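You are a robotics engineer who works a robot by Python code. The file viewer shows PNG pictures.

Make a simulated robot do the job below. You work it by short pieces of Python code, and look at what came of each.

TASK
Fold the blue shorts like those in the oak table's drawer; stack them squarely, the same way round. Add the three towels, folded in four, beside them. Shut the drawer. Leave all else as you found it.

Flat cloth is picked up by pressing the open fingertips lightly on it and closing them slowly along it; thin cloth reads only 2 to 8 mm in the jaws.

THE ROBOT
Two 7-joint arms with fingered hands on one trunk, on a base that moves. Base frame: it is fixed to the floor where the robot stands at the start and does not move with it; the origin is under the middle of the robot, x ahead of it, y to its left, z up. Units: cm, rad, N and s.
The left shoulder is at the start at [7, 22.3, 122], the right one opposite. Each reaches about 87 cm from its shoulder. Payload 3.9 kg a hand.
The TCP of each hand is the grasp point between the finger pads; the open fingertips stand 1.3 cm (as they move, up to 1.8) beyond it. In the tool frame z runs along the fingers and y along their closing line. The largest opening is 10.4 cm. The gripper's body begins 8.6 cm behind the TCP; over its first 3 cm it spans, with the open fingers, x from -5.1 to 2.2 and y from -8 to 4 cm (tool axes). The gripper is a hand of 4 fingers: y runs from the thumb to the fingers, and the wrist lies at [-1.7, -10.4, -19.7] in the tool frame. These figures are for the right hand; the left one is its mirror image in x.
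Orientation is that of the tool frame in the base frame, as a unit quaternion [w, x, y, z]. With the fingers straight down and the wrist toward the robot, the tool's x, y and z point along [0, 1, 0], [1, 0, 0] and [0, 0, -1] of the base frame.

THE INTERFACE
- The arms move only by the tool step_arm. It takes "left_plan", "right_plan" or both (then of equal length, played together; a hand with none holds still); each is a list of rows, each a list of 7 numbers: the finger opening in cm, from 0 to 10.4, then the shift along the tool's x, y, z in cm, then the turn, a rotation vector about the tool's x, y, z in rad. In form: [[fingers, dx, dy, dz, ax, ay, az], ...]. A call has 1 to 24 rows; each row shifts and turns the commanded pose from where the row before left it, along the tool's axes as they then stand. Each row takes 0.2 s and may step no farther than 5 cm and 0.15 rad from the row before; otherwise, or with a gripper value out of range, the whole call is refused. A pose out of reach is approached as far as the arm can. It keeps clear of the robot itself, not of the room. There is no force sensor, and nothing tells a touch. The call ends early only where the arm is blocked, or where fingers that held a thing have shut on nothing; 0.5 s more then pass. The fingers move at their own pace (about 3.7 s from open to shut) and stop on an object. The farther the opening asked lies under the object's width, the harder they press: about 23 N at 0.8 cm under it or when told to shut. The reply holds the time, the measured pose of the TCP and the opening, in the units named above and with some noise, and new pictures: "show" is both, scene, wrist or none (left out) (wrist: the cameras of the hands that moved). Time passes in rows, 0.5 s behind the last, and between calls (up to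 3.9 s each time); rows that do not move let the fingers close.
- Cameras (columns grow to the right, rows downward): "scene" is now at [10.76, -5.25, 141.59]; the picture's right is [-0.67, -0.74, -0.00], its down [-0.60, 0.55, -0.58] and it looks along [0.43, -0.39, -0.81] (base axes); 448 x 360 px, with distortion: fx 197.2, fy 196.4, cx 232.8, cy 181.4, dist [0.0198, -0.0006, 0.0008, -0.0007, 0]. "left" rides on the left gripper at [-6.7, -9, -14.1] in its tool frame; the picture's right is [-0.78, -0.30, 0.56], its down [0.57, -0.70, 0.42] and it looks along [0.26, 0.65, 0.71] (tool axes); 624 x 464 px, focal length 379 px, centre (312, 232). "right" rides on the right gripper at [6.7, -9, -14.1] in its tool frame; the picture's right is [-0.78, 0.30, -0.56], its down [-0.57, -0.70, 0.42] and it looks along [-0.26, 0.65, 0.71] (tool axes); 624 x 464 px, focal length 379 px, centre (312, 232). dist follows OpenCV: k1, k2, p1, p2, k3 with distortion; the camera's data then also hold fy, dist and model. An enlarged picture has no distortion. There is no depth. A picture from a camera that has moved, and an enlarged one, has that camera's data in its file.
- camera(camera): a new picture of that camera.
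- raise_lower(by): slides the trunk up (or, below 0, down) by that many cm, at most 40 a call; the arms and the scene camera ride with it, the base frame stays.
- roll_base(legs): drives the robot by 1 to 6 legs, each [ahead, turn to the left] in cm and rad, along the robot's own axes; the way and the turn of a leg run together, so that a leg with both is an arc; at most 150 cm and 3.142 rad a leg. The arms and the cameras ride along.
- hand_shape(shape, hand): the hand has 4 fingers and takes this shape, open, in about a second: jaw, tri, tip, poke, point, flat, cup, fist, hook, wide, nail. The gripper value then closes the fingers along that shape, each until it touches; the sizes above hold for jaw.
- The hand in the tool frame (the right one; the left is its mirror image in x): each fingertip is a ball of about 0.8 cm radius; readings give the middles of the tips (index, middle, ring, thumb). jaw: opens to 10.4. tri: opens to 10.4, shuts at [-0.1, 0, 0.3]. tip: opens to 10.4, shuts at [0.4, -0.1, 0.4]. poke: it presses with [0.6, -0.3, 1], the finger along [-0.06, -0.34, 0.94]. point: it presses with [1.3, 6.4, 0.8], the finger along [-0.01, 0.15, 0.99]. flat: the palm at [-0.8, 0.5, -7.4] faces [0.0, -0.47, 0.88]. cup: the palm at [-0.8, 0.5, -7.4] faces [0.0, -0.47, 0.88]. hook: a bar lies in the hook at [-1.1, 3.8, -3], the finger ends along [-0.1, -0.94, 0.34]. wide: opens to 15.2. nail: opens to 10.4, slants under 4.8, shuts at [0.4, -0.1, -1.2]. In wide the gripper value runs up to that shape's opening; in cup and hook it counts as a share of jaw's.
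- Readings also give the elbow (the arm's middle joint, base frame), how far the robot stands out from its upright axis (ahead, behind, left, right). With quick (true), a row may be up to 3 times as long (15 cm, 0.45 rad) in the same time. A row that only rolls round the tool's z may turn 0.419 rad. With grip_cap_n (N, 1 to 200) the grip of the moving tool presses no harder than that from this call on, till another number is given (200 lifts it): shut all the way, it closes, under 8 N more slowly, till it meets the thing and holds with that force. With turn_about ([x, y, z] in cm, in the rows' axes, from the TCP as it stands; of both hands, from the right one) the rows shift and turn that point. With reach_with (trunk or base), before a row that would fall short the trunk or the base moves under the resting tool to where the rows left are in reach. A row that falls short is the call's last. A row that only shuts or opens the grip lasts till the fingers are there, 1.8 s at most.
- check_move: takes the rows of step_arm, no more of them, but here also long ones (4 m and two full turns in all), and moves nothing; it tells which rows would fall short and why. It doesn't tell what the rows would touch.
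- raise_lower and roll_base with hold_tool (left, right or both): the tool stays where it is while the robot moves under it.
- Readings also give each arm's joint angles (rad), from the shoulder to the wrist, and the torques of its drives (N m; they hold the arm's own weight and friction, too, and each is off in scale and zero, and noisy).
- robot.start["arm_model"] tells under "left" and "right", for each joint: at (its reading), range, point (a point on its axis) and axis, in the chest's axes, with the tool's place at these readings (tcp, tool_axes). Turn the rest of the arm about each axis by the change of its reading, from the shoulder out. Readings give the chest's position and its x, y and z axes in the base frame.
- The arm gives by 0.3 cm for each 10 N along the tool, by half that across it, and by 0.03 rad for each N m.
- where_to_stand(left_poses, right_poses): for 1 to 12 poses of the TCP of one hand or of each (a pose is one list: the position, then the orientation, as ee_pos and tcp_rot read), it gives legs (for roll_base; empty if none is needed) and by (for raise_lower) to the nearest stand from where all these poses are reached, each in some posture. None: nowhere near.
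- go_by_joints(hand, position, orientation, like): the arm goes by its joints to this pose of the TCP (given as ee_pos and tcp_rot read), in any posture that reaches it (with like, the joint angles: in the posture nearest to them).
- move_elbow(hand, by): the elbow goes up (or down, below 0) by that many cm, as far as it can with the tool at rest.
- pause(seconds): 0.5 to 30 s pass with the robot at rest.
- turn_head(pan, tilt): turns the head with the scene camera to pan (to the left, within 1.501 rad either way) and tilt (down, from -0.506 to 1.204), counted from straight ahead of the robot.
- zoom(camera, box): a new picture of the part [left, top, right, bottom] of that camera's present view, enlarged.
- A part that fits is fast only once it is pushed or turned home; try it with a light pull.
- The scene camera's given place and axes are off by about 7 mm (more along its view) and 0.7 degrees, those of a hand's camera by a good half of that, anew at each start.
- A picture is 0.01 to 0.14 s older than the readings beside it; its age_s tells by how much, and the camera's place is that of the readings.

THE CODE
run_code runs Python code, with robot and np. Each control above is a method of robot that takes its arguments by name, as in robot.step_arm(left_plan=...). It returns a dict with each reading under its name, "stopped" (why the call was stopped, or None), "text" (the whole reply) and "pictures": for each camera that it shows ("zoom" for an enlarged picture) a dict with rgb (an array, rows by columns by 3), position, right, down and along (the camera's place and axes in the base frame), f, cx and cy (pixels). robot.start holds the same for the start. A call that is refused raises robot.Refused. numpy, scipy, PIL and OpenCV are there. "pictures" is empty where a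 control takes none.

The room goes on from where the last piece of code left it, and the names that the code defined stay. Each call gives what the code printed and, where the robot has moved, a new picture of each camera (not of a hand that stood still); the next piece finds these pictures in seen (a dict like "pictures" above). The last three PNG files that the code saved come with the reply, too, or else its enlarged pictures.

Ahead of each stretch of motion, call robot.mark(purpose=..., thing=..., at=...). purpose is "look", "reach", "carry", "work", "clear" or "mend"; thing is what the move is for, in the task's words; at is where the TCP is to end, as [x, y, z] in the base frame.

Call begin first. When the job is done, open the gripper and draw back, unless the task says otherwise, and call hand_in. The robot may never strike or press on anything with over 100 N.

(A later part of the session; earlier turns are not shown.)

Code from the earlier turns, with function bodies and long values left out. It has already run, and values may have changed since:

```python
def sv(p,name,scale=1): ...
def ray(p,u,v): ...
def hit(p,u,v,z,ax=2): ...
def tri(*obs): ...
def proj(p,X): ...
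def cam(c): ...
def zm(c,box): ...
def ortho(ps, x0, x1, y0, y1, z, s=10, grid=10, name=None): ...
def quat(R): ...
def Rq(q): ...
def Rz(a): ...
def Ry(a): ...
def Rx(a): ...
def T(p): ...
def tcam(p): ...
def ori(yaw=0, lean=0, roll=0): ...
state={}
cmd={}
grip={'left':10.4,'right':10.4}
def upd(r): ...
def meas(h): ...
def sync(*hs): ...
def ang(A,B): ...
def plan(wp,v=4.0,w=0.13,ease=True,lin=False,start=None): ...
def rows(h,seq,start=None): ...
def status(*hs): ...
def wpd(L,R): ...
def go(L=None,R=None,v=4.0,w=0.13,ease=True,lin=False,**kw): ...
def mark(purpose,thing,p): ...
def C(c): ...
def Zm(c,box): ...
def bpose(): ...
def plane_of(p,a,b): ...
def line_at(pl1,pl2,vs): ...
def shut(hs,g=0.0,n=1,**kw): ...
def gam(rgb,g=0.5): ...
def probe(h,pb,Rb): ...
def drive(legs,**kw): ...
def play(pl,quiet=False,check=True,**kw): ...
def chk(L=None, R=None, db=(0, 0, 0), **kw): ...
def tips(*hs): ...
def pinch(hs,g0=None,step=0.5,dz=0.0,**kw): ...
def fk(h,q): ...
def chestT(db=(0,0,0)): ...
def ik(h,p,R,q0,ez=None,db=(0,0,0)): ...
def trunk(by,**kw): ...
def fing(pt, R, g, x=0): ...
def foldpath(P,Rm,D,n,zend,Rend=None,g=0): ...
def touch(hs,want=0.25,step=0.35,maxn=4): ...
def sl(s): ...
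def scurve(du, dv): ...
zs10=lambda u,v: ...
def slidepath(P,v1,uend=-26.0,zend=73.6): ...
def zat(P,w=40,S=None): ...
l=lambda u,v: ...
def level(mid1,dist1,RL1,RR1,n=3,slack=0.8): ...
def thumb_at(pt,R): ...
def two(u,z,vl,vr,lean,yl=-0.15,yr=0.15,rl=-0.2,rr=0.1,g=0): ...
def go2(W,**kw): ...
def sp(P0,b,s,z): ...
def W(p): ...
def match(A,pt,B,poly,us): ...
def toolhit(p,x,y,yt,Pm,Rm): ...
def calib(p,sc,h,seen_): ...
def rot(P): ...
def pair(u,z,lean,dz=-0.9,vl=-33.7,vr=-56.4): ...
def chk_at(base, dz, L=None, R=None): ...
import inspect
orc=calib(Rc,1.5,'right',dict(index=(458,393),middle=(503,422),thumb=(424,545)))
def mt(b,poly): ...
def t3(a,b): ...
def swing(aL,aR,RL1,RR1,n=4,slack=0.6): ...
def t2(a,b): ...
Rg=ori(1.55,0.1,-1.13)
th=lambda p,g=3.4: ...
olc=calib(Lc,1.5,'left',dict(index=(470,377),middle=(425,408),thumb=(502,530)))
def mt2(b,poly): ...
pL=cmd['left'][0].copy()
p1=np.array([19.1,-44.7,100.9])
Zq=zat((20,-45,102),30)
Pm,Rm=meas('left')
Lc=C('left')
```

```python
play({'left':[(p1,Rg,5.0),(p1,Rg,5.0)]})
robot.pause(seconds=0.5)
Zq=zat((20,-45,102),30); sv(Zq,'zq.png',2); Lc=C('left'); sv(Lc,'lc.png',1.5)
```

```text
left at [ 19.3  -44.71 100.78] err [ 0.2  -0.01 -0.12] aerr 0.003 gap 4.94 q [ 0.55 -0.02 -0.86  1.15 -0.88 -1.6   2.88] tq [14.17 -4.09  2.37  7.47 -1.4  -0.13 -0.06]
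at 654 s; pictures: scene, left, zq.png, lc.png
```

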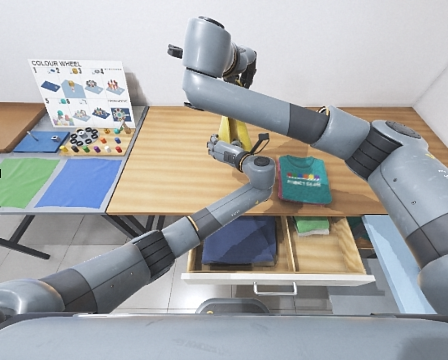

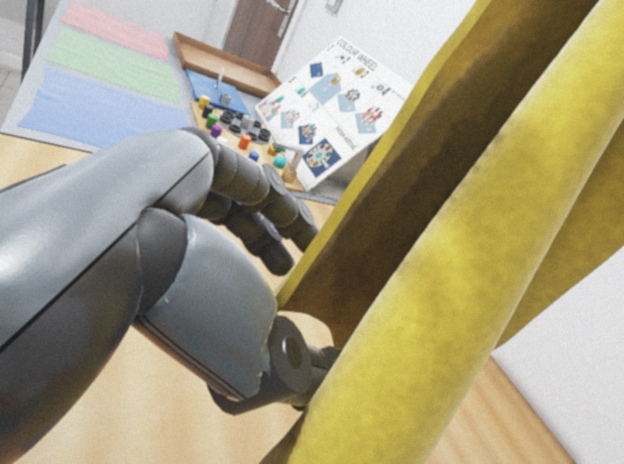

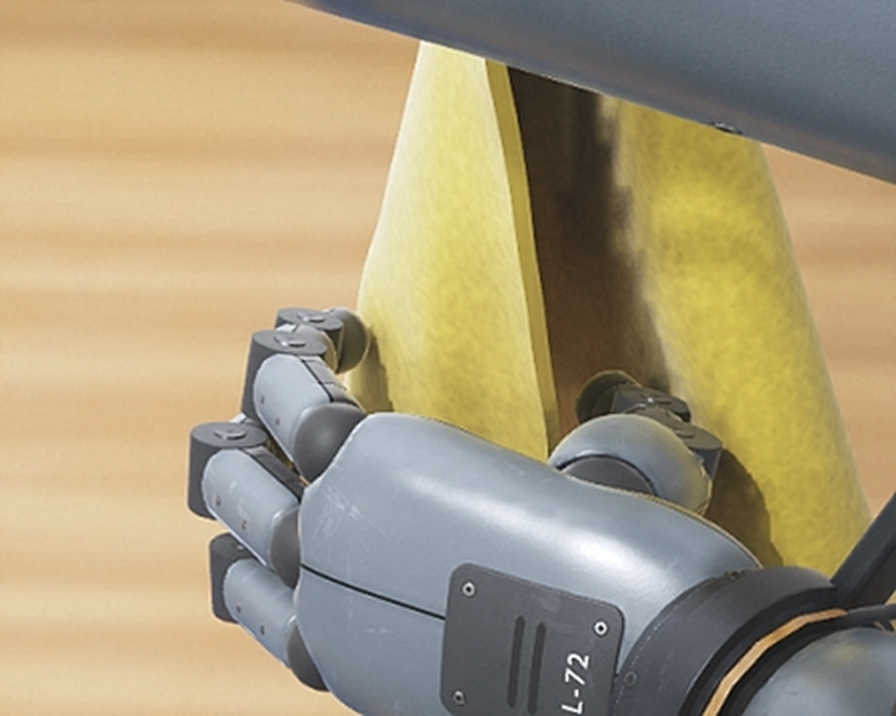

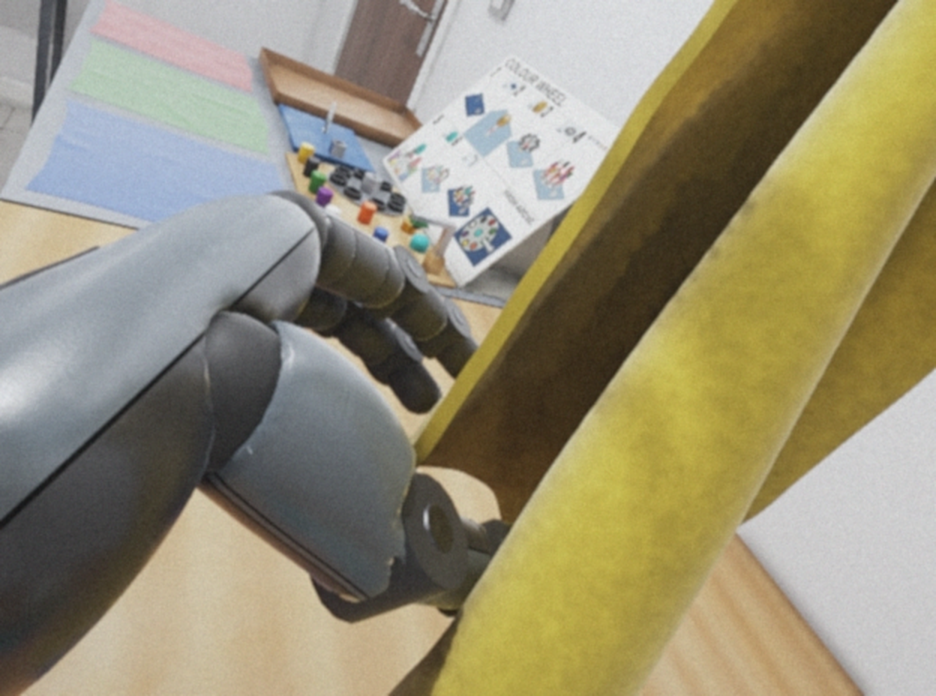

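```python
for b in [(420,455),(460,395),(520,295),(600,175)]: mt2(b,[(555,520),(551,440),(541,340),(528,240),(512,150),(497,62)])
go(R=[((21.9,-48.6,120.5),cmd['right'][1],0)],v=1.0)
Zq=zat((20,-45,102),30); sv(Zq,'zq.png',2); Lc=C('left'); sv(Lc,'lc.png',1.5)
```

```text
(420, 455) [ 16.1 -46.8 102.8] [0.01, 0.01] [550. 427.] tool [-0.7 -1.9 -3.8]
(460, 395) [ 16.3 -46.6 104.7] [0.01, 0.01] [543. 358.] tool [-2.4 -1.6 -4.4]
(520, 295) [ 16.5 -46.4 107.3] [0.0, 0.0] [530. 258.] tool [-4.9 -1.1 -5.3]
(600, 175) [ 17.  -46.  110.1] [0.0, 0.0] [510. 139.] tool [-7.5 -0.4 -6. ]
right at [ 22.11 -48.55 120.42] err [ 0.21  0.05 -0.08] aerr 0.003 gap 0.0 q [ 1.27  0.42 -1.04  1.54  0.29 -1.81  1.62] tq [18.93  3.26  8.95  2.7  -1.61  0.18  0.12]
at 656 s; pictures: scene, right, zq.png, lc.png
```

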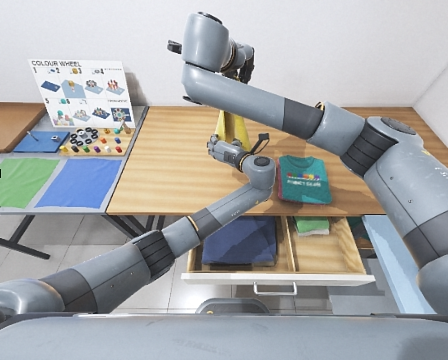

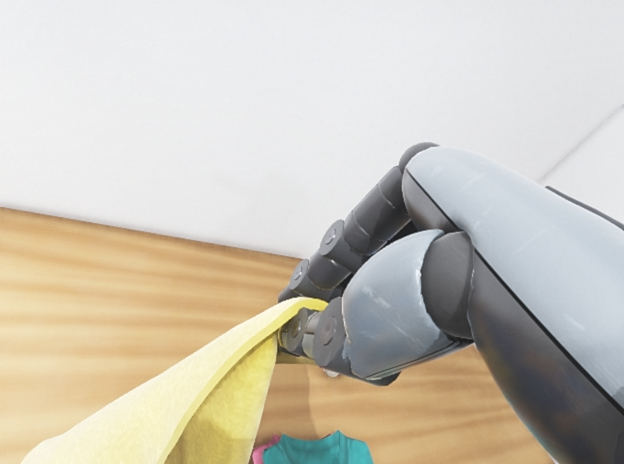

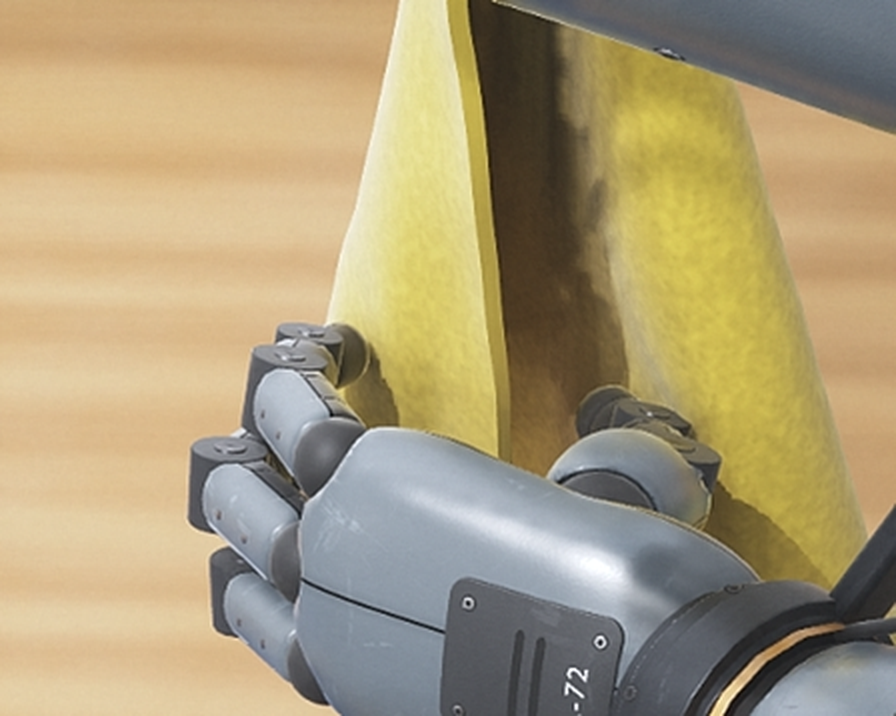

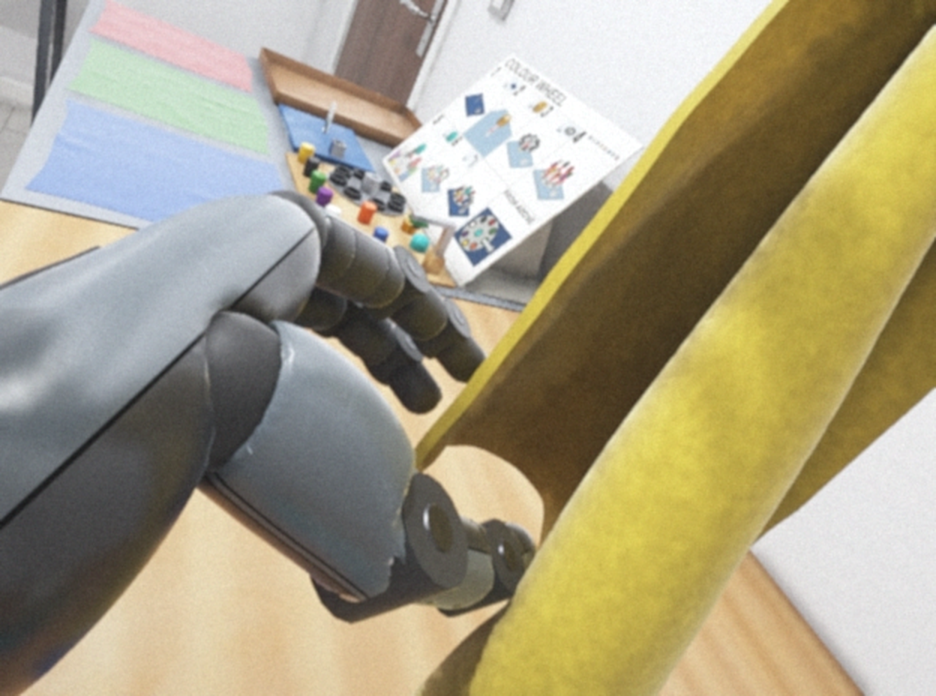

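```python
oz=calib(Zq,2,'left',dict(index=(340,354),thumb=(604,414)))
print(oz)
Pm,Rm=meas('left')
Xs=[]
for b in [(420,458),(460,408),(520,330),(600,220)]: mt2(b,[(505,520),(504,450),(501,370),(490,270),(476,150),(465,60),(457,0)])
```

```text
[-12.09  12.84]
(420, 458) [ 17.2 -45.5 101.3] [0.0, 0.0] [504. 452.] tool [ 0.3 -0.8 -2.1]
(460, 408) [ 17.5 -45.5 103.2] [0.01, 0.01] [501. 380.] tool [-1.5 -0.6 -2.7]
(520, 330) [ 18.1 -45.3 105.8] [0.0, 0.0] [491. 275.] tool [-4.1 -0.2 -3.3]
(600, 220) [ 18.6 -45.1 109. ] [0.0, 0.0] [475. 143.] tool [-7.1  0.4 -4.1]
at 656 s; pictures: none, as the robot has not moved
```

```python
p2=p1+[0.25,0.3,0]
play({'left':[(p2,Rg,0)]*4})
sv(C('left'),'lc.png',1.0)
print(np.array(state['left_fingertips']), np.linalg.norm(cmd['left'][0]-cmd['right'][0]))
```

```text
left at [ 19.54 -44.38 100.76] err [ 0.19  0.02 -0.14] aerr 0.003 gap 2.11 q [ 0.55 -0.01 -0.85  1.15 -0.87 -1.59  2.88] tq [14.25 -3.94  2.65  7.45 -1.45 -0.11 -0.02]
[[-0.78  1.52  0.32]
 [ 1.13  1.65  0.42]
 [ 3.05  1.34  0.15]
 [-0.02 -2.28  0.27]] 20.206496480092724
at 659 s; pictures: scene, left, lc.png
```

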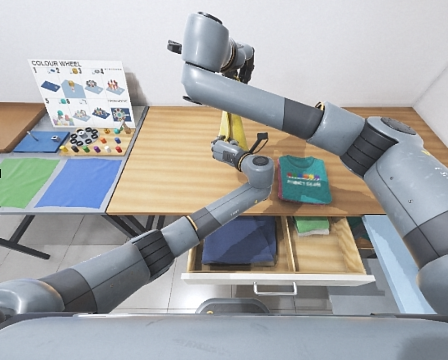

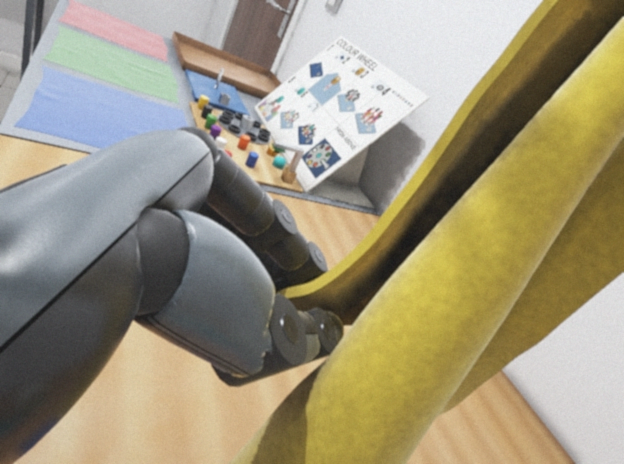

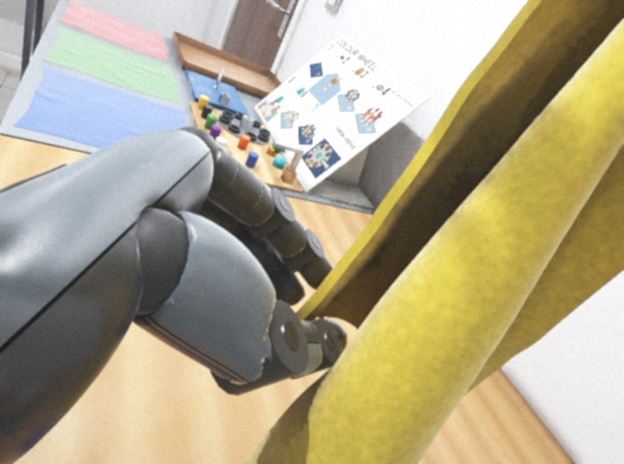

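```python
shut('left',n=1); print(np.array(state['left_fingertips']))
L_,R_=level([26,-45,110],21.8,ori(-0.15,0.5,-0.2),ori(0.12,0.5,0.15),n=4,slack=0.6)
chk(L=L_,R=R_,v=3.0)
mark('work','yellow towel',L_[-1][0])
go(L=L_,R=R_,v=3.0)
Zq=zat((24,-45,100),55); sv(Zq,'zq.png',2)
```

```text
left at [ 19.53 -44.4  100.76] err [ 0.18  0.   -0.14] aerr 0.003 gap 0.0 q [ 0.55 -0.01 -0.85  1.15 -0.87 -1.59  2.88] tq [14.15 -4.03  2.52  7.54 -1.33 -0.13 -0.05]
[[-0.66  0.29  0.42]
 [ 1.05  0.16  0.35]
 [ 2.97 -0.07  0.01]
 [ 0.08 -1.29  0.37]]
14 rows; ['every row is in reach']
left at [ 26.24 -34.05 109.92] err [ 0.24  0.05 -0.08] aerr 0.006 gap 0.0 q [ 0.93  1.07 -1.14  1.71  0.22 -0.52  1.45] tq [16.6   6.43  9.95  1.95 -1.    0.18  0.06]
right at [ 26.16 -55.88 109.89] err [ 0.16  0.02 -0.11] aerr 0.003 gap 0.0 q [ 0.9   0.86 -1.06  1.7   0.16 -0.75  1.37] tq [18.22  4.51 10.28  2.79 -1.14  0.34  0.06]
at 668 s; pictures: scene, right, left, zq.png
```

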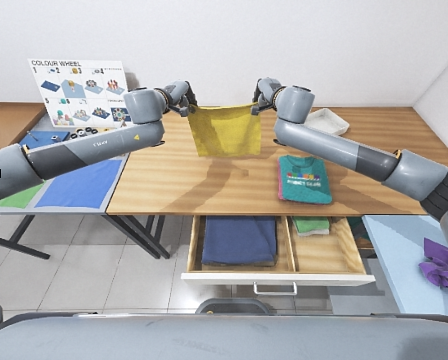

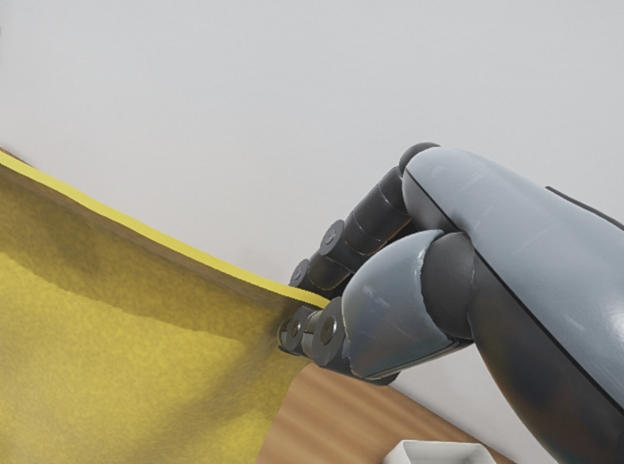

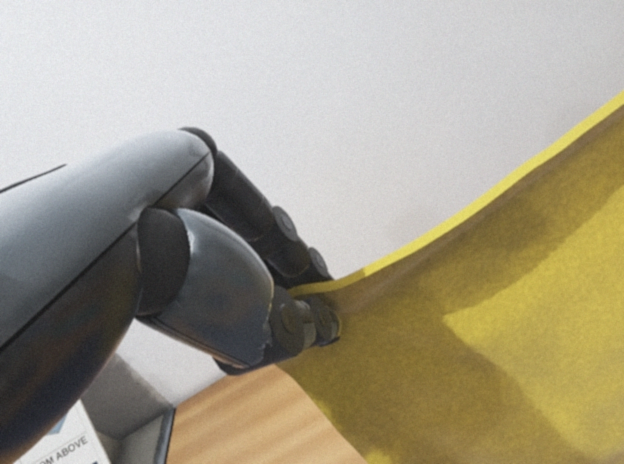

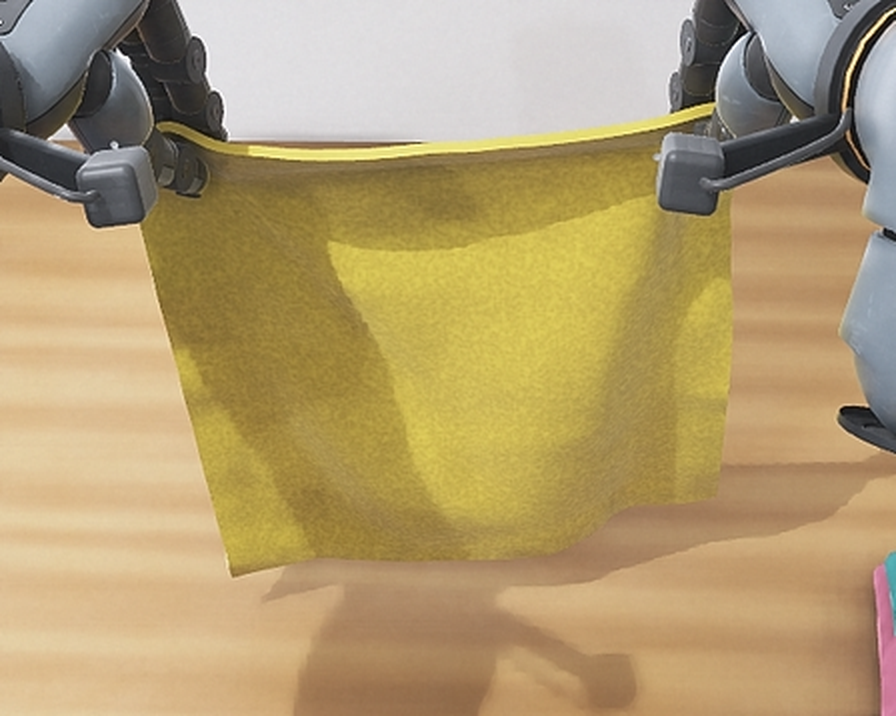

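```python
Zq=zat((24,-45,100),55); sv(Zq,'zq.png',2)
for z in (83,84.5,86): print(z,hit(Zq,230/2-5,577/2+5,z).round(1),hit(Zq,718/2-5,497/2+5,z).round(1))
Lc=C('left'); Rc=C('right')
Pm,Rm=meas('left'); print('L',[toolhit(Lc,*(np.array(b)+[4.8,7.7]),-0.4,Pm,Rm).round(1)[[0,2]].tolist() for b in [(295,290),(335,285),(370,268),(420,242),(285,366),(320,410),(360,460)]])
Pm,Rm=meas('right'); print('R',[toolhit(Rc,*(np.array(b)+orc),-0.3,Pm,Rm).round(1)[[0,2]].tolist() for b in [(325,302),(290,290),(240,272),(180,245),(310,366),(275,410),(256,460)]])
```

```text
83 [ 25.4 -31.9  83. ] [ 31.4 -59.1  83. ]
84.5 [ 24.  -32.2  84.5] [ 30.  -58.9  84.5]
86 [ 22.7 -32.6  86. ] [ 28.5 -58.6  86. ]
L [[-0.3, -1.5], [-1.6, -0.1], [-3.2, 0.4], [-5.6, 0.8], [4.7, 4.1], [8.7, 13.7], [19.3, 39.3]]
R [[0.3, -1.9], [1.7, -1.2], [3.8, -0.2], [6.4, 0.7], [-3.1, 3.9], [-6.5, 13.1], [-15.4, 31.6]]
at 671 s; pictures: zq.png
```

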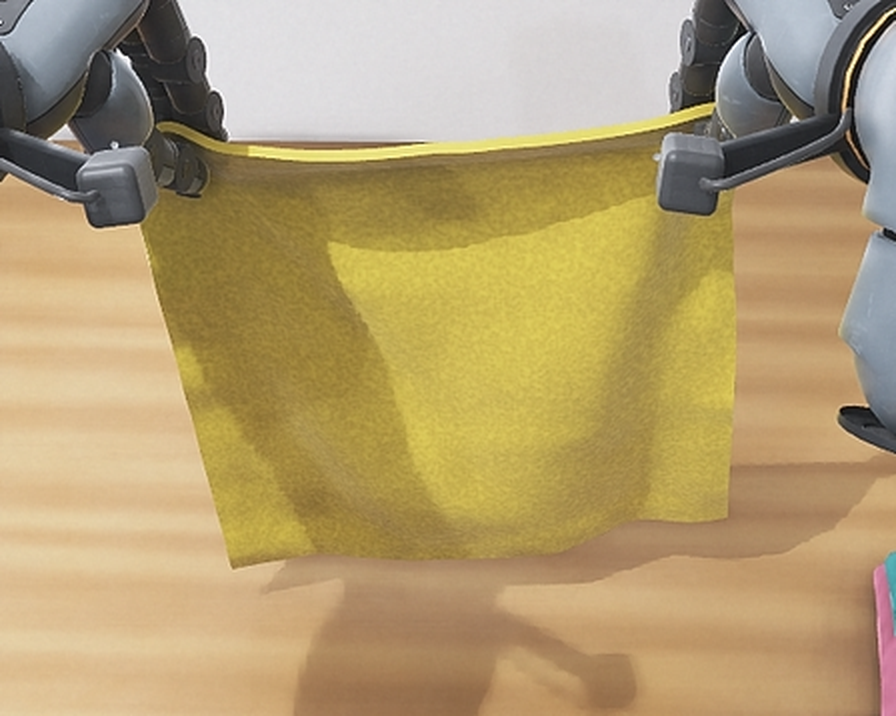

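```python
kw=dict(dz=-0.3,vl=-33.8,vr=-56.2)
Wy=[pair(26,106.8,0.5,**kw),pair(20,103.6,0.45,**kw),pair(12.5,98,0.38,**kw),pair(5,92.2,0.3,**kw)]
chk(L=[w[0] for w in Wy],R=[w[1] for w in Wy],v=2.5)
mark('work','yellow towel',Wy[-1][1][0])
go2(Wy,v=2.5)
Zq=zat((14,-45,84),50); sv(Zq,'zq.png',2)
```

```text
13 rows; ['every row is in reach']
left at [  5.13 -33.89  92.14] err [ 0.13 -0.09 -0.06] aerr 0.005 gap 0.0 q [ 0.33  1.16 -1.1   2.06 -0.28 -0.63  1.68] tq [ 9.47  7.6   6.59  4.83 -0.84 -0.26 -0.07]
right at [  5.17 -56.08  91.79] err [ 0.17  0.12 -0.11] aerr 0.003 gap 0.0 q [ 0.39  0.94 -1.18  2.04 -0.28 -0.92  1.56] tq [10.57  4.68  7.34  5.3  -1.11 -0.09 -0.09]
at 674 s; pictures: scene, right, left, zq.png
```

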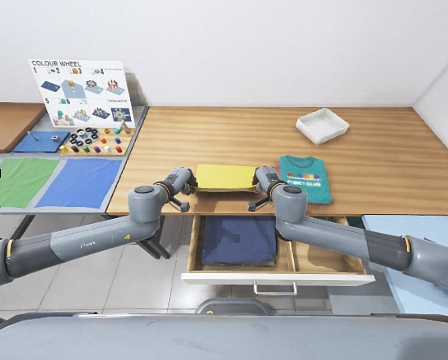

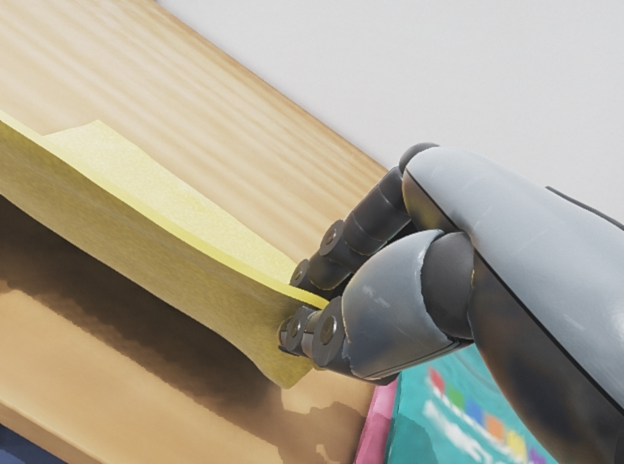

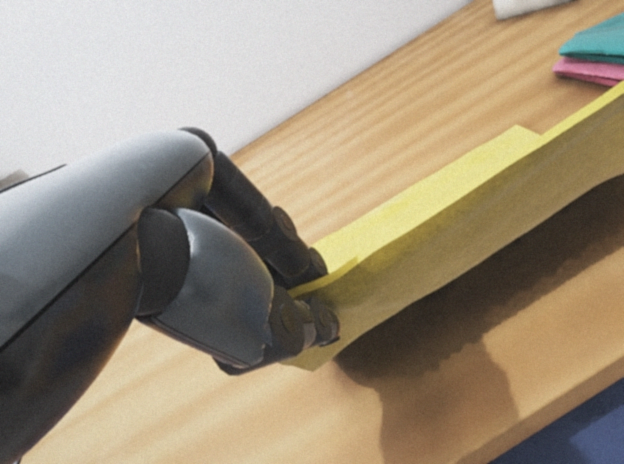

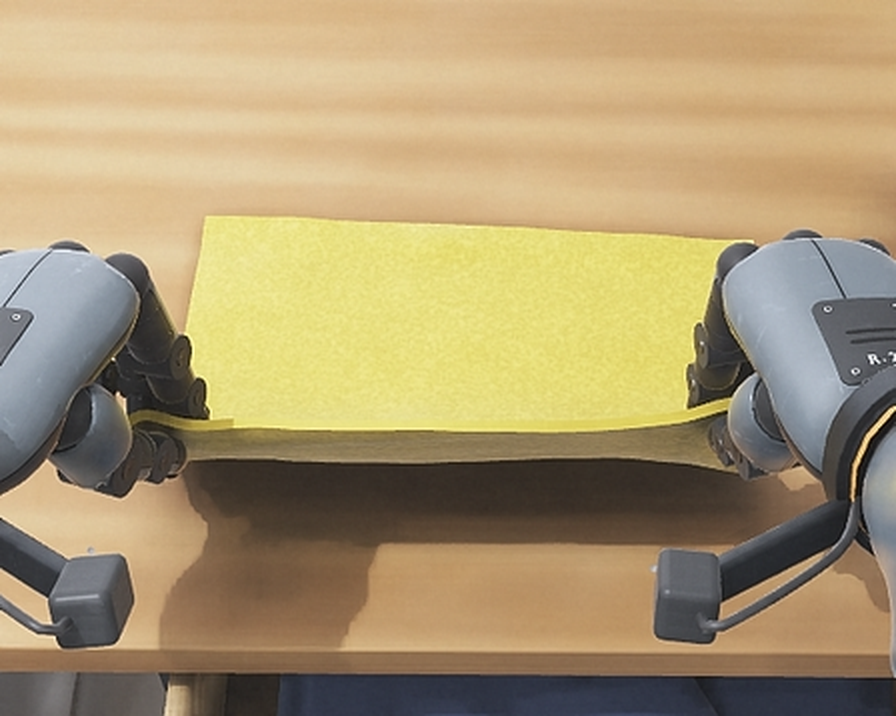

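```python
Lc=C('left'); Rc=C('right')
print('scene',hit(Zq,205/2,216/2,80.45).round(1),hit(Zq,755/2,241/2,80.45).round(1),hit(Zq,186/2,335/2,80.45).round(1))
print('scene cal',hit(Zq,205/2-7,216/2+8,80.45).round(1),hit(Zq,755/2-7,241/2+8,80.45).round(1))
print('Lcam far right',hit(Lc,516,125,80.45).round(1),hit(Lc,516+4.8,125+7.7,80.45).round(1),'far edge',hit(Lc,320,240,80.45).round(1))
print('Rcam far left',hit(Rc,97,120,80.45).round(1),hit(Rc,97+orc[0],120+orc[1],80.45).round(1),'far edge',hit(Rc,295,260,80.45).round(1))
print('tri right',tri((Zq,755/2,241/2),(Lc,516,125)),'tri left',tri((Zq,205/2,216/2),(Rc,97,120)))
print('table front', hit(Zq,450/2,650/2,80.05).round(1))
```

```text
scene [ 25.8 -31.8  80.4] [ 24.2 -60.   80.4] [ 18.2 -31.7  80.4]
scene cal [ 24.7 -31.2  80.4] [ 23.1 -59.2  80.4]
Lcam far right [ 24.9 -60.5  80.4] [ 23.2 -59.7  80.4] far edge [ 26.9 -36.1  80.4]
Rcam far left [ 23.4 -31.9  80.4] [ 24.6 -31.8  80.4] far edge [ 23.2 -55.8  80.4]
tri right (array([ 23.74, -59.79,  81.13]), [0.11, 0.11]) tri left (array([ 25.66, -31.23,  79.58]), [0.82, 0.82])
table front [  1.4 -44.9  80. ]
at 674 s; pictures: none, as the robot has not moved
```

```python
def pr(du,z,lean,s=1.0):
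    return ((25.0+du+0.15*s,-33.8-0.4*s,z),ori(-0.17,lean,-0.2),0),((23.4+du-0.15*s,-56.2-0.4*s,z-0.2),ori(0.08,lean,0.14),0)
Wy=[pr(-13.2,92.8,0.05,0.3),pr(-8.6,89.0,-0.15,0.7),pr(-5.0,85.0,-0.27,0.9),pr(-3.2,82.9,-0.3,1)]
chk(L=[w[0] for w in Wy],R=[w[1] for w in Wy],v=2.2)
mark('work','yellow towel',Wy[-1][1][0])
go2(Wy,v=2.2)
Zq=zat((17,-45,82),50); sv(Zq,'zq.png',2)
```

```text
11 rows; ['every row is in reach']
left at [ 22.06 -34.28  82.79] err [ 0.11 -0.08 -0.11] aerr 0.003 gap 0.0 q [ 1.08  0.52 -1.42  0.88  1.44 -0.73  0.51] tq [19.87  6.91  5.04 -0.32 -1.13  0.36 -0.07]
right at [ 20.19 -56.5   82.63] err [ 0.14  0.1  -0.07] aerr 0.004 gap 0.0 q [ 0.95  0.46 -1.24  1.02  1.01 -0.87  0.81] tq [18.93  5.24  6.36  1.87 -1.16  0.33 -0.01]
at 678 s; pictures: scene, right, left, zq.png
```

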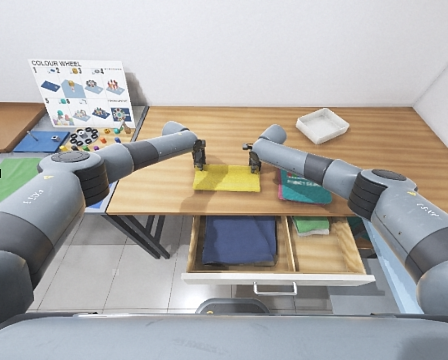

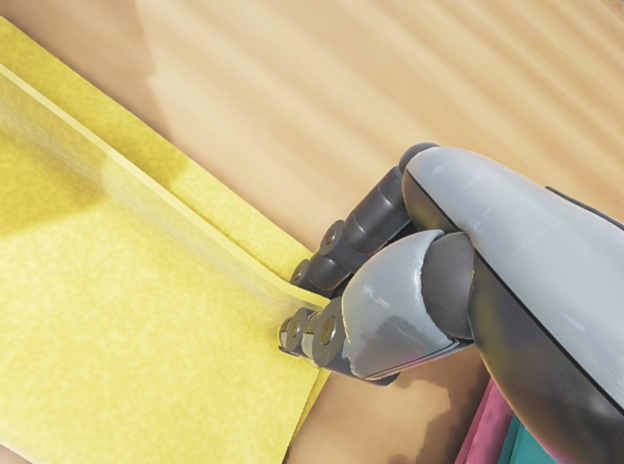

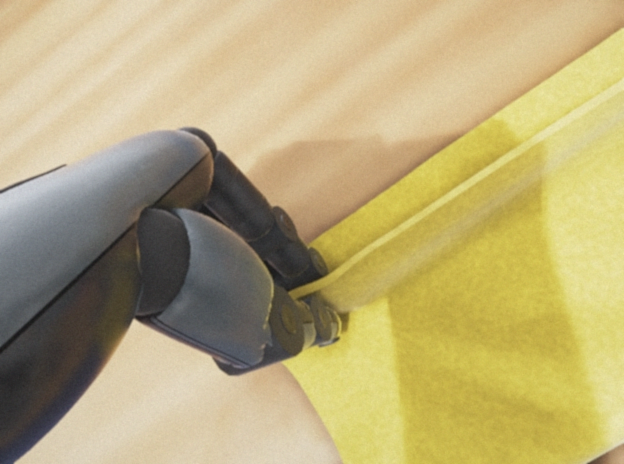

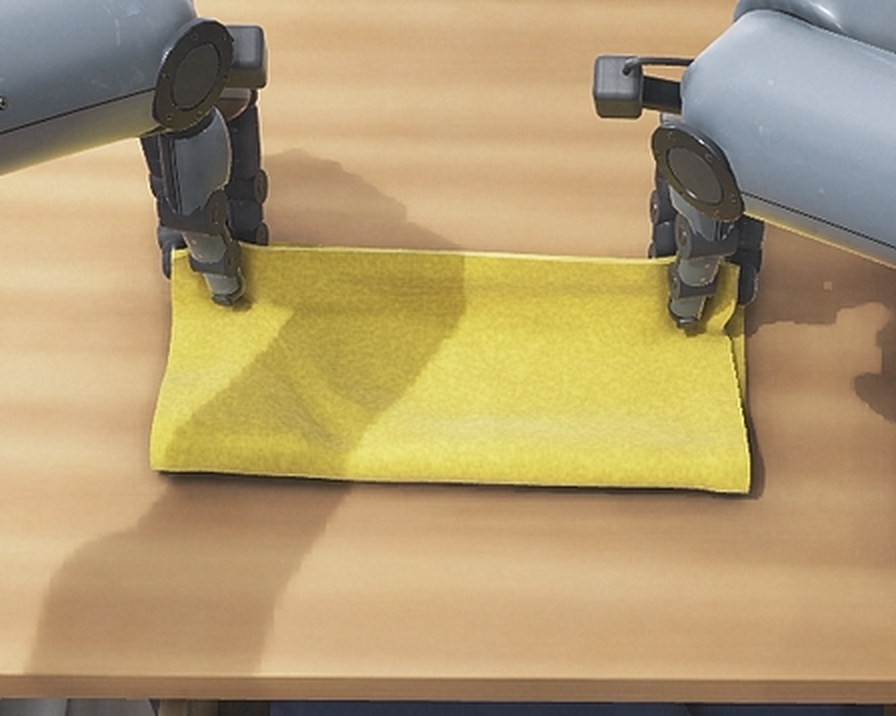

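```python
Lc=C('left'); Rc=C('right')
print('crease',hit(Zq,152/2,470/2,81.1).round(1),hit(Zq,450/2,482/2,81.1).round(1),hit(Zq,750/2,492/2,81.1).round(1))
print('top edge (z 84)',hit(Zq,173/2,250/2,84).round(1),hit(Zq,450/2,253/2,84).round(1),hit(Zq,738/2,264/2,84).round(1))
print('table front', hit(Zq,450/2,676/2,80.05).round(1))
print('Lcam far edge',[hit(Lc,*b,80.45).round(1)[:2].tolist() for b in [(312,243),(450,143),(620,30)]],'crease',hit(Lc,605,452,81.1).round(1))
print('Rcam far edge',[hit(Rc,*b,80.45).round(1)[:2].tolist() for b in [(2,18),(160,137),(308,250)]],'crease',hit(Rc,15,454,81.1).round(1))
print('Rcam right edges',[hit(Rc,*b,z).round(1)[:2].tolist() for b,z in [((330,374),80.45),((290,445),80.45),((320,372),81.3),((285,455),81.0)]])
print('Lcam left edge',[hit(Lc,*b,z).round(1)[:2].tolist() for b,z in [((285,365),81.5),((318,410),81),((342,460),81)]])
tips()
```

```text
crease [ 11.4 -31.4  81.1] [ 10.8 -45.2  81.1] [ 10.2 -59.   81.1]
top edge (z 84) [ 22.3 -31.6  84. ] [ 22.1 -45.1  84. ] [ 21.4 -59.   84. ]
table front [  1.4 -45.4  80. ]
Lcam far edge [[25.5, -35.7], [25.2, -44.9], [24.5, -55.1]] crease [ 11.2 -40.1  81.1]
Rcam far edge [[24.2, -36.2], [23.8, -45.5], [23.3, -55.2]] crease [  9.9 -49.7  81.1]
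Rcam right edges [[18.4, -59.5], [14.8, -59.2], [18.1, -58.6], [14.3, -59.0]]
Lcam left edge [[20.9, -31.3], [18.4, -31.4], [16.1, -31.2]]
left tips z [82.51 82.27 82.24 82.85] tool [[-0.61, 0.23, 0.35], [1.14, 0.08, 0.3], [2.97, -0.07, 0.01], [-0.03, -1.21, 0.33]]
right tips z [82.27 81.92 82.21 82.62] tool [[0.69, 0.23, 0.41], [-1.11, 0.28, 0.5], [-2.9, 0.13, -0.02], [-0.04, -1.11, 0.35]]
at 678 s; pictures: none, as the robot has not moved
```

```python
pl,prr=cmd['left'][0].copy()+[0.25,0,0],cmd['right'][0].copy()+[0.1,-0.3,0]; RL_,RR_=cmd['left'][1],cmd['right'][1]
mark('clear','yellow towel',prr+[0,0,8])
play({'left':[(pl,RL_,0),(pl,RL_,2.8)]+[(pl+d,RL_,2.8) for d in ([0.2,0,0.8],[0.6,0,2.4],[1.0,0,5],[1.2,0,8])],
      'right':[(prr,RR_,0),(prr,RR_,2.8)]+[(prr+d,RR_,2.8) for d in ([0.2,0,0.8],[0.6,0,2.4],[1.0,0,5],[1.2,0,8])]})
Zq=zat((17,-45,82),50); sv(Zq,'zq.png',2)
```

```text
left at [ 23.59 -34.19  90.75] err [ 0.19  0.01 -0.15] aerr 0.003 gap 2.75 q [ 1.18  0.65 -1.4   1.06  1.45 -0.85  0.58] tq [20.86  5.03  7.27  0.22 -0.78  0.46 -0.03]
right at [ 21.53 -56.87  90.56] err [ 0.18  0.03 -0.14] aerr 0.004 gap 2.78 q [ 1.02  0.57 -1.17  1.19  1.05 -1.02  0.83] tq [20.73  3.79  8.31  2.29 -0.89  0.52 -0.03]
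at 680 s; pictures: scene, right, left, zq.png
```

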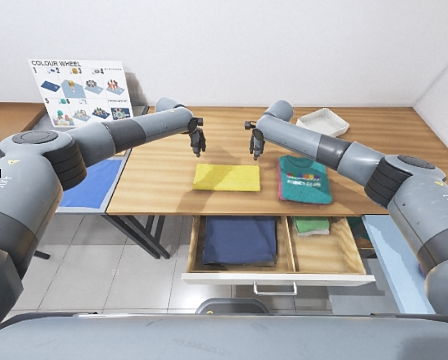

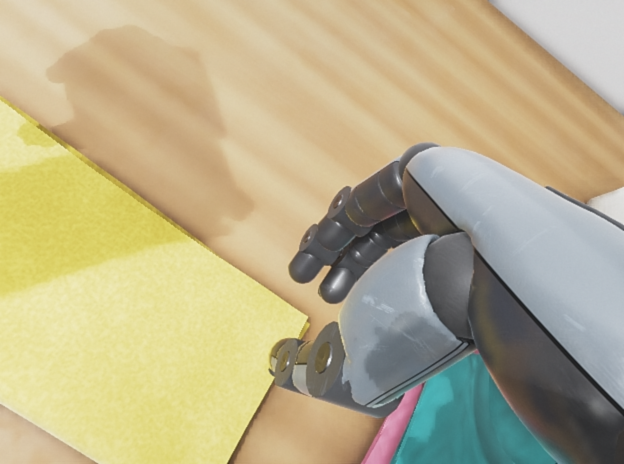

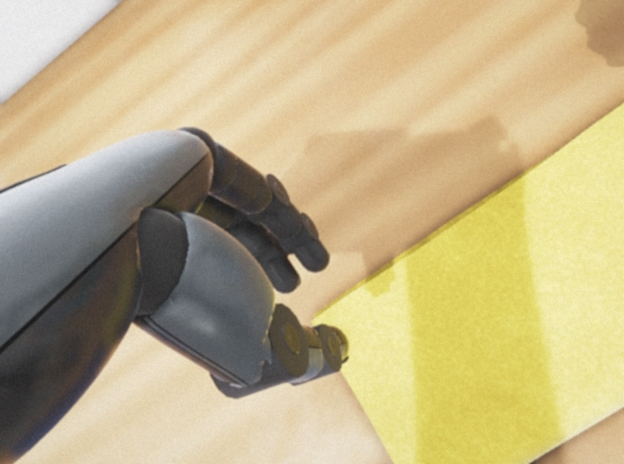

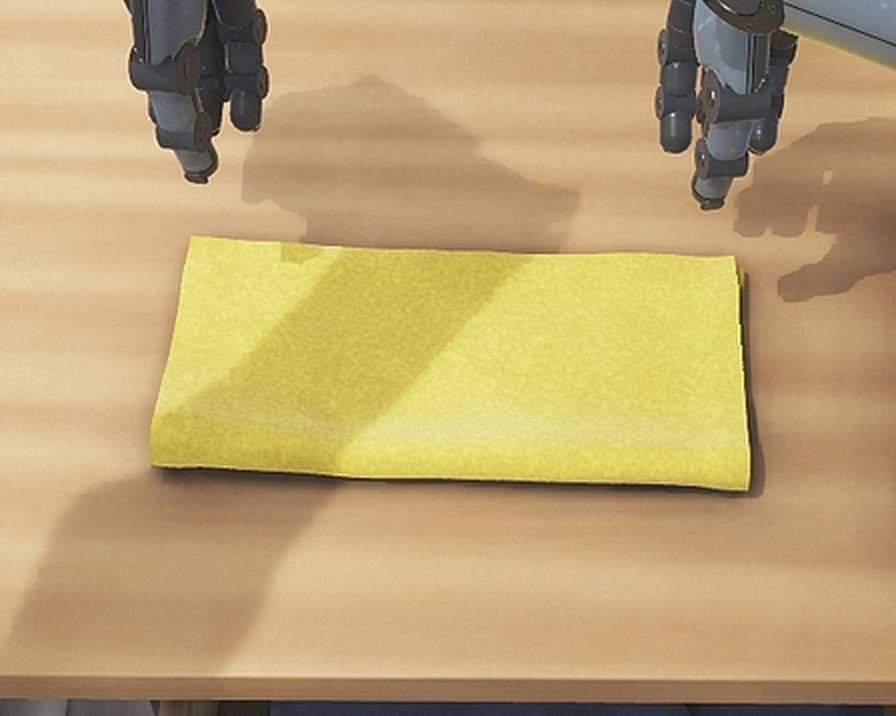

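```python
Lc=C('left'); Rc=C('right')
sc=dict(FL=hit(Zq,191/2,237/2,80.9),FR=hit(Zq,737/2,257/2,80.9),NL=hit(Zq,151/2,465/2,81.1),NR=hit(Zq,750/2,490/2,81.1))
print({k:v.round(1)[:2].tolist() for k,v in sc.items()})
print('Rcam',[hit(Rc,*(np.array(b)+o),80.8).round(1)[:2].tolist() for o in (0*orc,orc) for b in [(308,317),(272,388),(230,462),(2,405),(98,462)]])
print('Lcam',[hit(Lc,*(np.array(b)+o),80.8).round(1)[:2].tolist() for o in (0*olc,olc) for b in [(314,318),(342,375),(393,462),(530,462)]])
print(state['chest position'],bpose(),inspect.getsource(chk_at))
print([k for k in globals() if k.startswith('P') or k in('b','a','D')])
```

```text
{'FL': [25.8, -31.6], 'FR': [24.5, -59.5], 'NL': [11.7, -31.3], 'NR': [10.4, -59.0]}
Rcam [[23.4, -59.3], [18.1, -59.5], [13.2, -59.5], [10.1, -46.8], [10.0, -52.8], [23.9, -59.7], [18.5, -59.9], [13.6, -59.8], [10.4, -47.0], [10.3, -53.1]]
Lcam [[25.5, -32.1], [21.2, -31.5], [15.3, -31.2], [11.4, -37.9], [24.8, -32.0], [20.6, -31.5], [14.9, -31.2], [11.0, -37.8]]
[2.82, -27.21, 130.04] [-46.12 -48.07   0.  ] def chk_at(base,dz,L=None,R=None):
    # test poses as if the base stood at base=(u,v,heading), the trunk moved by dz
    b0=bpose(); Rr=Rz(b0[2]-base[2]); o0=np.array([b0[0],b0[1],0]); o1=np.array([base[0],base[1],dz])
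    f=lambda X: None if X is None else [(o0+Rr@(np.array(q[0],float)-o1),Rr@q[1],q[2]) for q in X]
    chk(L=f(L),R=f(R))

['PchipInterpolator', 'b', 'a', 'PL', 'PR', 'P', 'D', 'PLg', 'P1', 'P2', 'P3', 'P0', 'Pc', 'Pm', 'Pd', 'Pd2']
at 680 s; pictures: none, as the robot has not moved
```

```python
yaw=1.524; b=np.array([np.cos(yaw),np.sin(yaw),0]); P0=np.array([15.6,-57.4,81.25]); D=20.1
RP=ori(yaw,0.11,0)
appr=[((18,-58,90),ori(0.9,0,0.05),5),(P0+[0,0,4.5],RP,5),(P0,RP,5)]
fold=[(sp(P0,b,1.3,84.5),ori(yaw,0.1),0),(sp(P0,b,5.3,88.5),ori(yaw,0.05),0),(sp(P0,b,10.3,90.4),ori(yaw,-0.05),0),(sp(P0,b,D-3.3,87.5),ori(yaw,-0.18),0),(sp(P0,b,D,84.3),ori(yaw,-0.25),0)]
Lpark=[((17,-26,97),ori(-0.2,0.1,-0.2),2.8),((6,-14,101),ori(-0.2,0.4,-0.2),2.8),((2,-11,102),ori(-0.2,0.5,-0.2),2.8)]
chk(R=appr); chk(L=Lpark)
chk(R=appr+fold)
for dz in (-6,-9,-12): print(dz); chk(R=appr+fold,db=(0,0,dz))
```

```text
14 rows; ['every row is in reach']
10 rows; ['every row is in reach']
21 rows; ['right hand would fall short: row 20, 21 (row 20: the arm is stretched; short by 1.3 cm and 0.017 rad; the last pose is in reach with the trunk moved by -10.0 cm; with reach_with the robot looks for a place from which the rows are in reach)']
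-6
21 rows; ['right hand would fall short: row 21 (row 21: the arm would meet the other arm; short by 1.1 cm and 0.017 rad; the last pose is in reach with the trunk moved by -5.0 cm; with reach_with the robot looks for a place from which the rows are in reach)']
-9
21 rows; ['every row is in reach']
-12
21 rows; ['every row is in reach']
at 680 s; pictures: scene
```

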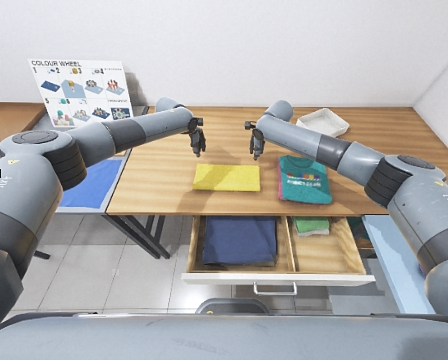

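```python
mark('reach','yellow towel',P0)
ap=[((19,-57.2,91.5),ori(0.6,-0.1,0.08),4),((16.8,-57.4,91.8),ori(1.15,0.03,0.03),5),(P0+[0,0,10.6],RP,5)]
Lpark=[((17,-26,97),ori(-0.2,0.1,-0.2),2.8),((8,-16,102),ori(-0.2,0.4,-0.2),2.8),((4,-12,104),ori(-0.2,0.5,-0.2),2.8)]
go(L=Lpark,R=ap,quiet=True)
trunk(-10); status(); tips('right')
Zq=zat((16,-52,82),36); sv(Zq,'zq.png',2)
```

```text
trunk [2.73, -27.19, 120.04] None
left at [  4.18 -12.02  94.03] err [0. 0. 0.] aerr 0.000 gap 2.75 q [-0.59  1.37  0.02  2.02 -0.11  0.07  1.47] tq [ 4.56  8.5   8.55  3.3  -0.15  0.24  0.09]
right at [ 15.76 -57.3   81.8 ] err [0. 0. 0.] aerr 0.000 gap 4.83 q [ 0.94  0.72 -0.99  1.25  1.86 -1.02 -1.13] tq [18.83  5.31  8.53  3.48 -0.06  0.5   0.05]
right tips z [81.79 81.72 82.2  81.16] tool [[0.99, 3.27, 0.38], [-1.11, 3.36, 0.45], [-3.18, 3.29, -0.04], [-0.01, -3.36, 0.27]]
at 685 s; pictures: scene, right, left, zq.png
```

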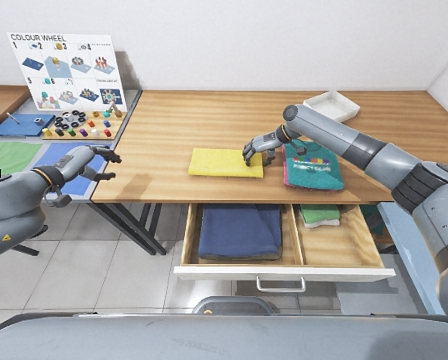

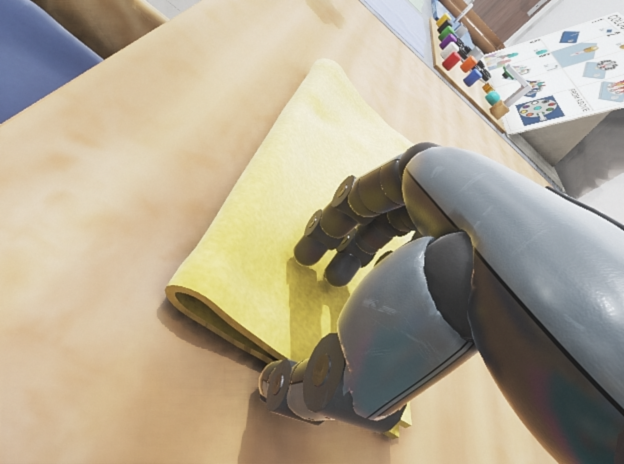

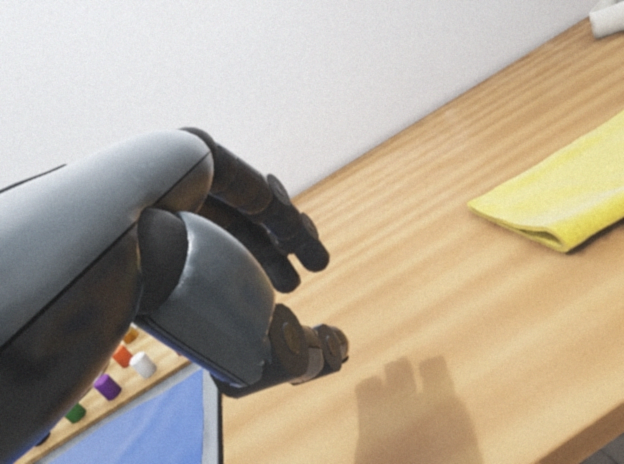

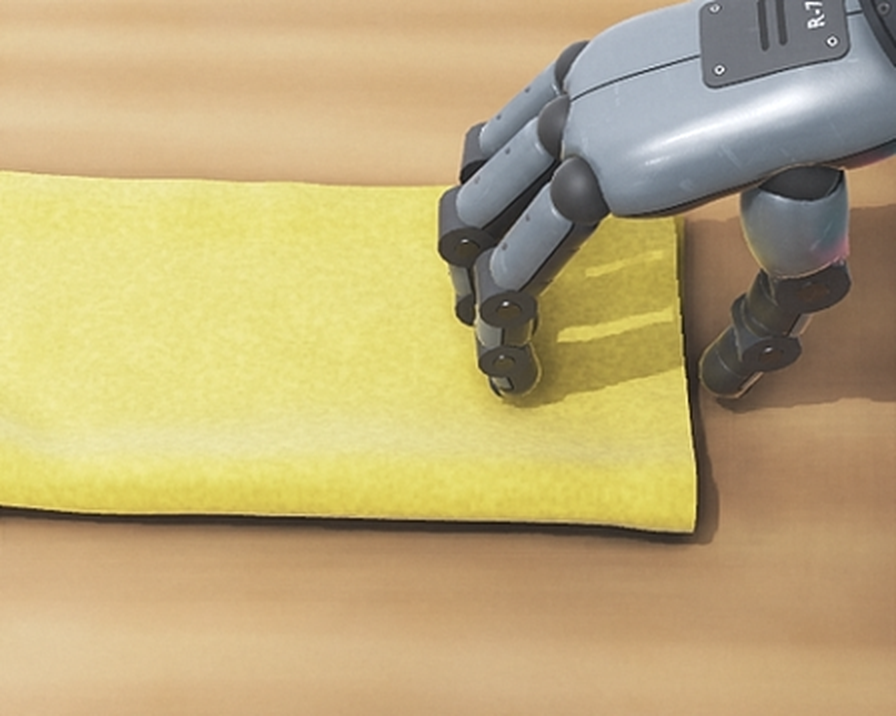

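```python
print(grip)
play({'right':[(np.array([15.7,-57.35,81.25]),RP,5)]})
touch('right',maxn=2)
pinch('right',grip_cap_n=9); tips('right')
Zq=zat((16,-52,82),36); sv(Zq,'zq.png',2)
```

```text
{'left': 2.8, 'right': 5}
right at [ 15.7  -57.37  81.43] err [-0.   -0.02  0.18] aerr 0.002 gap 4.83 q [ 0.93  0.72 -0.99  1.25  1.86 -1.02 -1.13] tq [17.12  5.25  7.21  2.65 -0.21  0.24  0.03]
right at [ 15.7  -57.37  81.43] err [-0.   -0.02  0.18] aerr 0.002 gap 4.83 q [ 0.93  0.72 -0.99  1.25  1.86 -1.02 -1.13] tq [17.12  5.25  7.21  2.65 -0.21  0.24  0.03]
right tips z [81.42 81.36 81.84 80.73] tool [[0.99, 3.27, 0.38], [-1.11, 3.36, 0.45], [-3.18, 3.29, -0.04], [-0.06, -3.29, 0.34]]
right at [ 15.68 -57.3   81.33] err [-0.02  0.05  0.08] aerr 0.003 gap 1.7 q [ 0.93  0.72 -0.99  1.24  1.86 -1.02 -1.13] tq [17.25  5.78  7.15  2.15 -0.41  0.16  0.  ]
right tips z [81.1  81.24 81.51 81.13] tool [[0.73, 1.57, 0.41], [-1.07, 1.73, 0.29], [-3.1, 1.32, -0.03], [0.11, -0.91, 0.1]]
at 688 s; pictures: scene, right, zq.png
```

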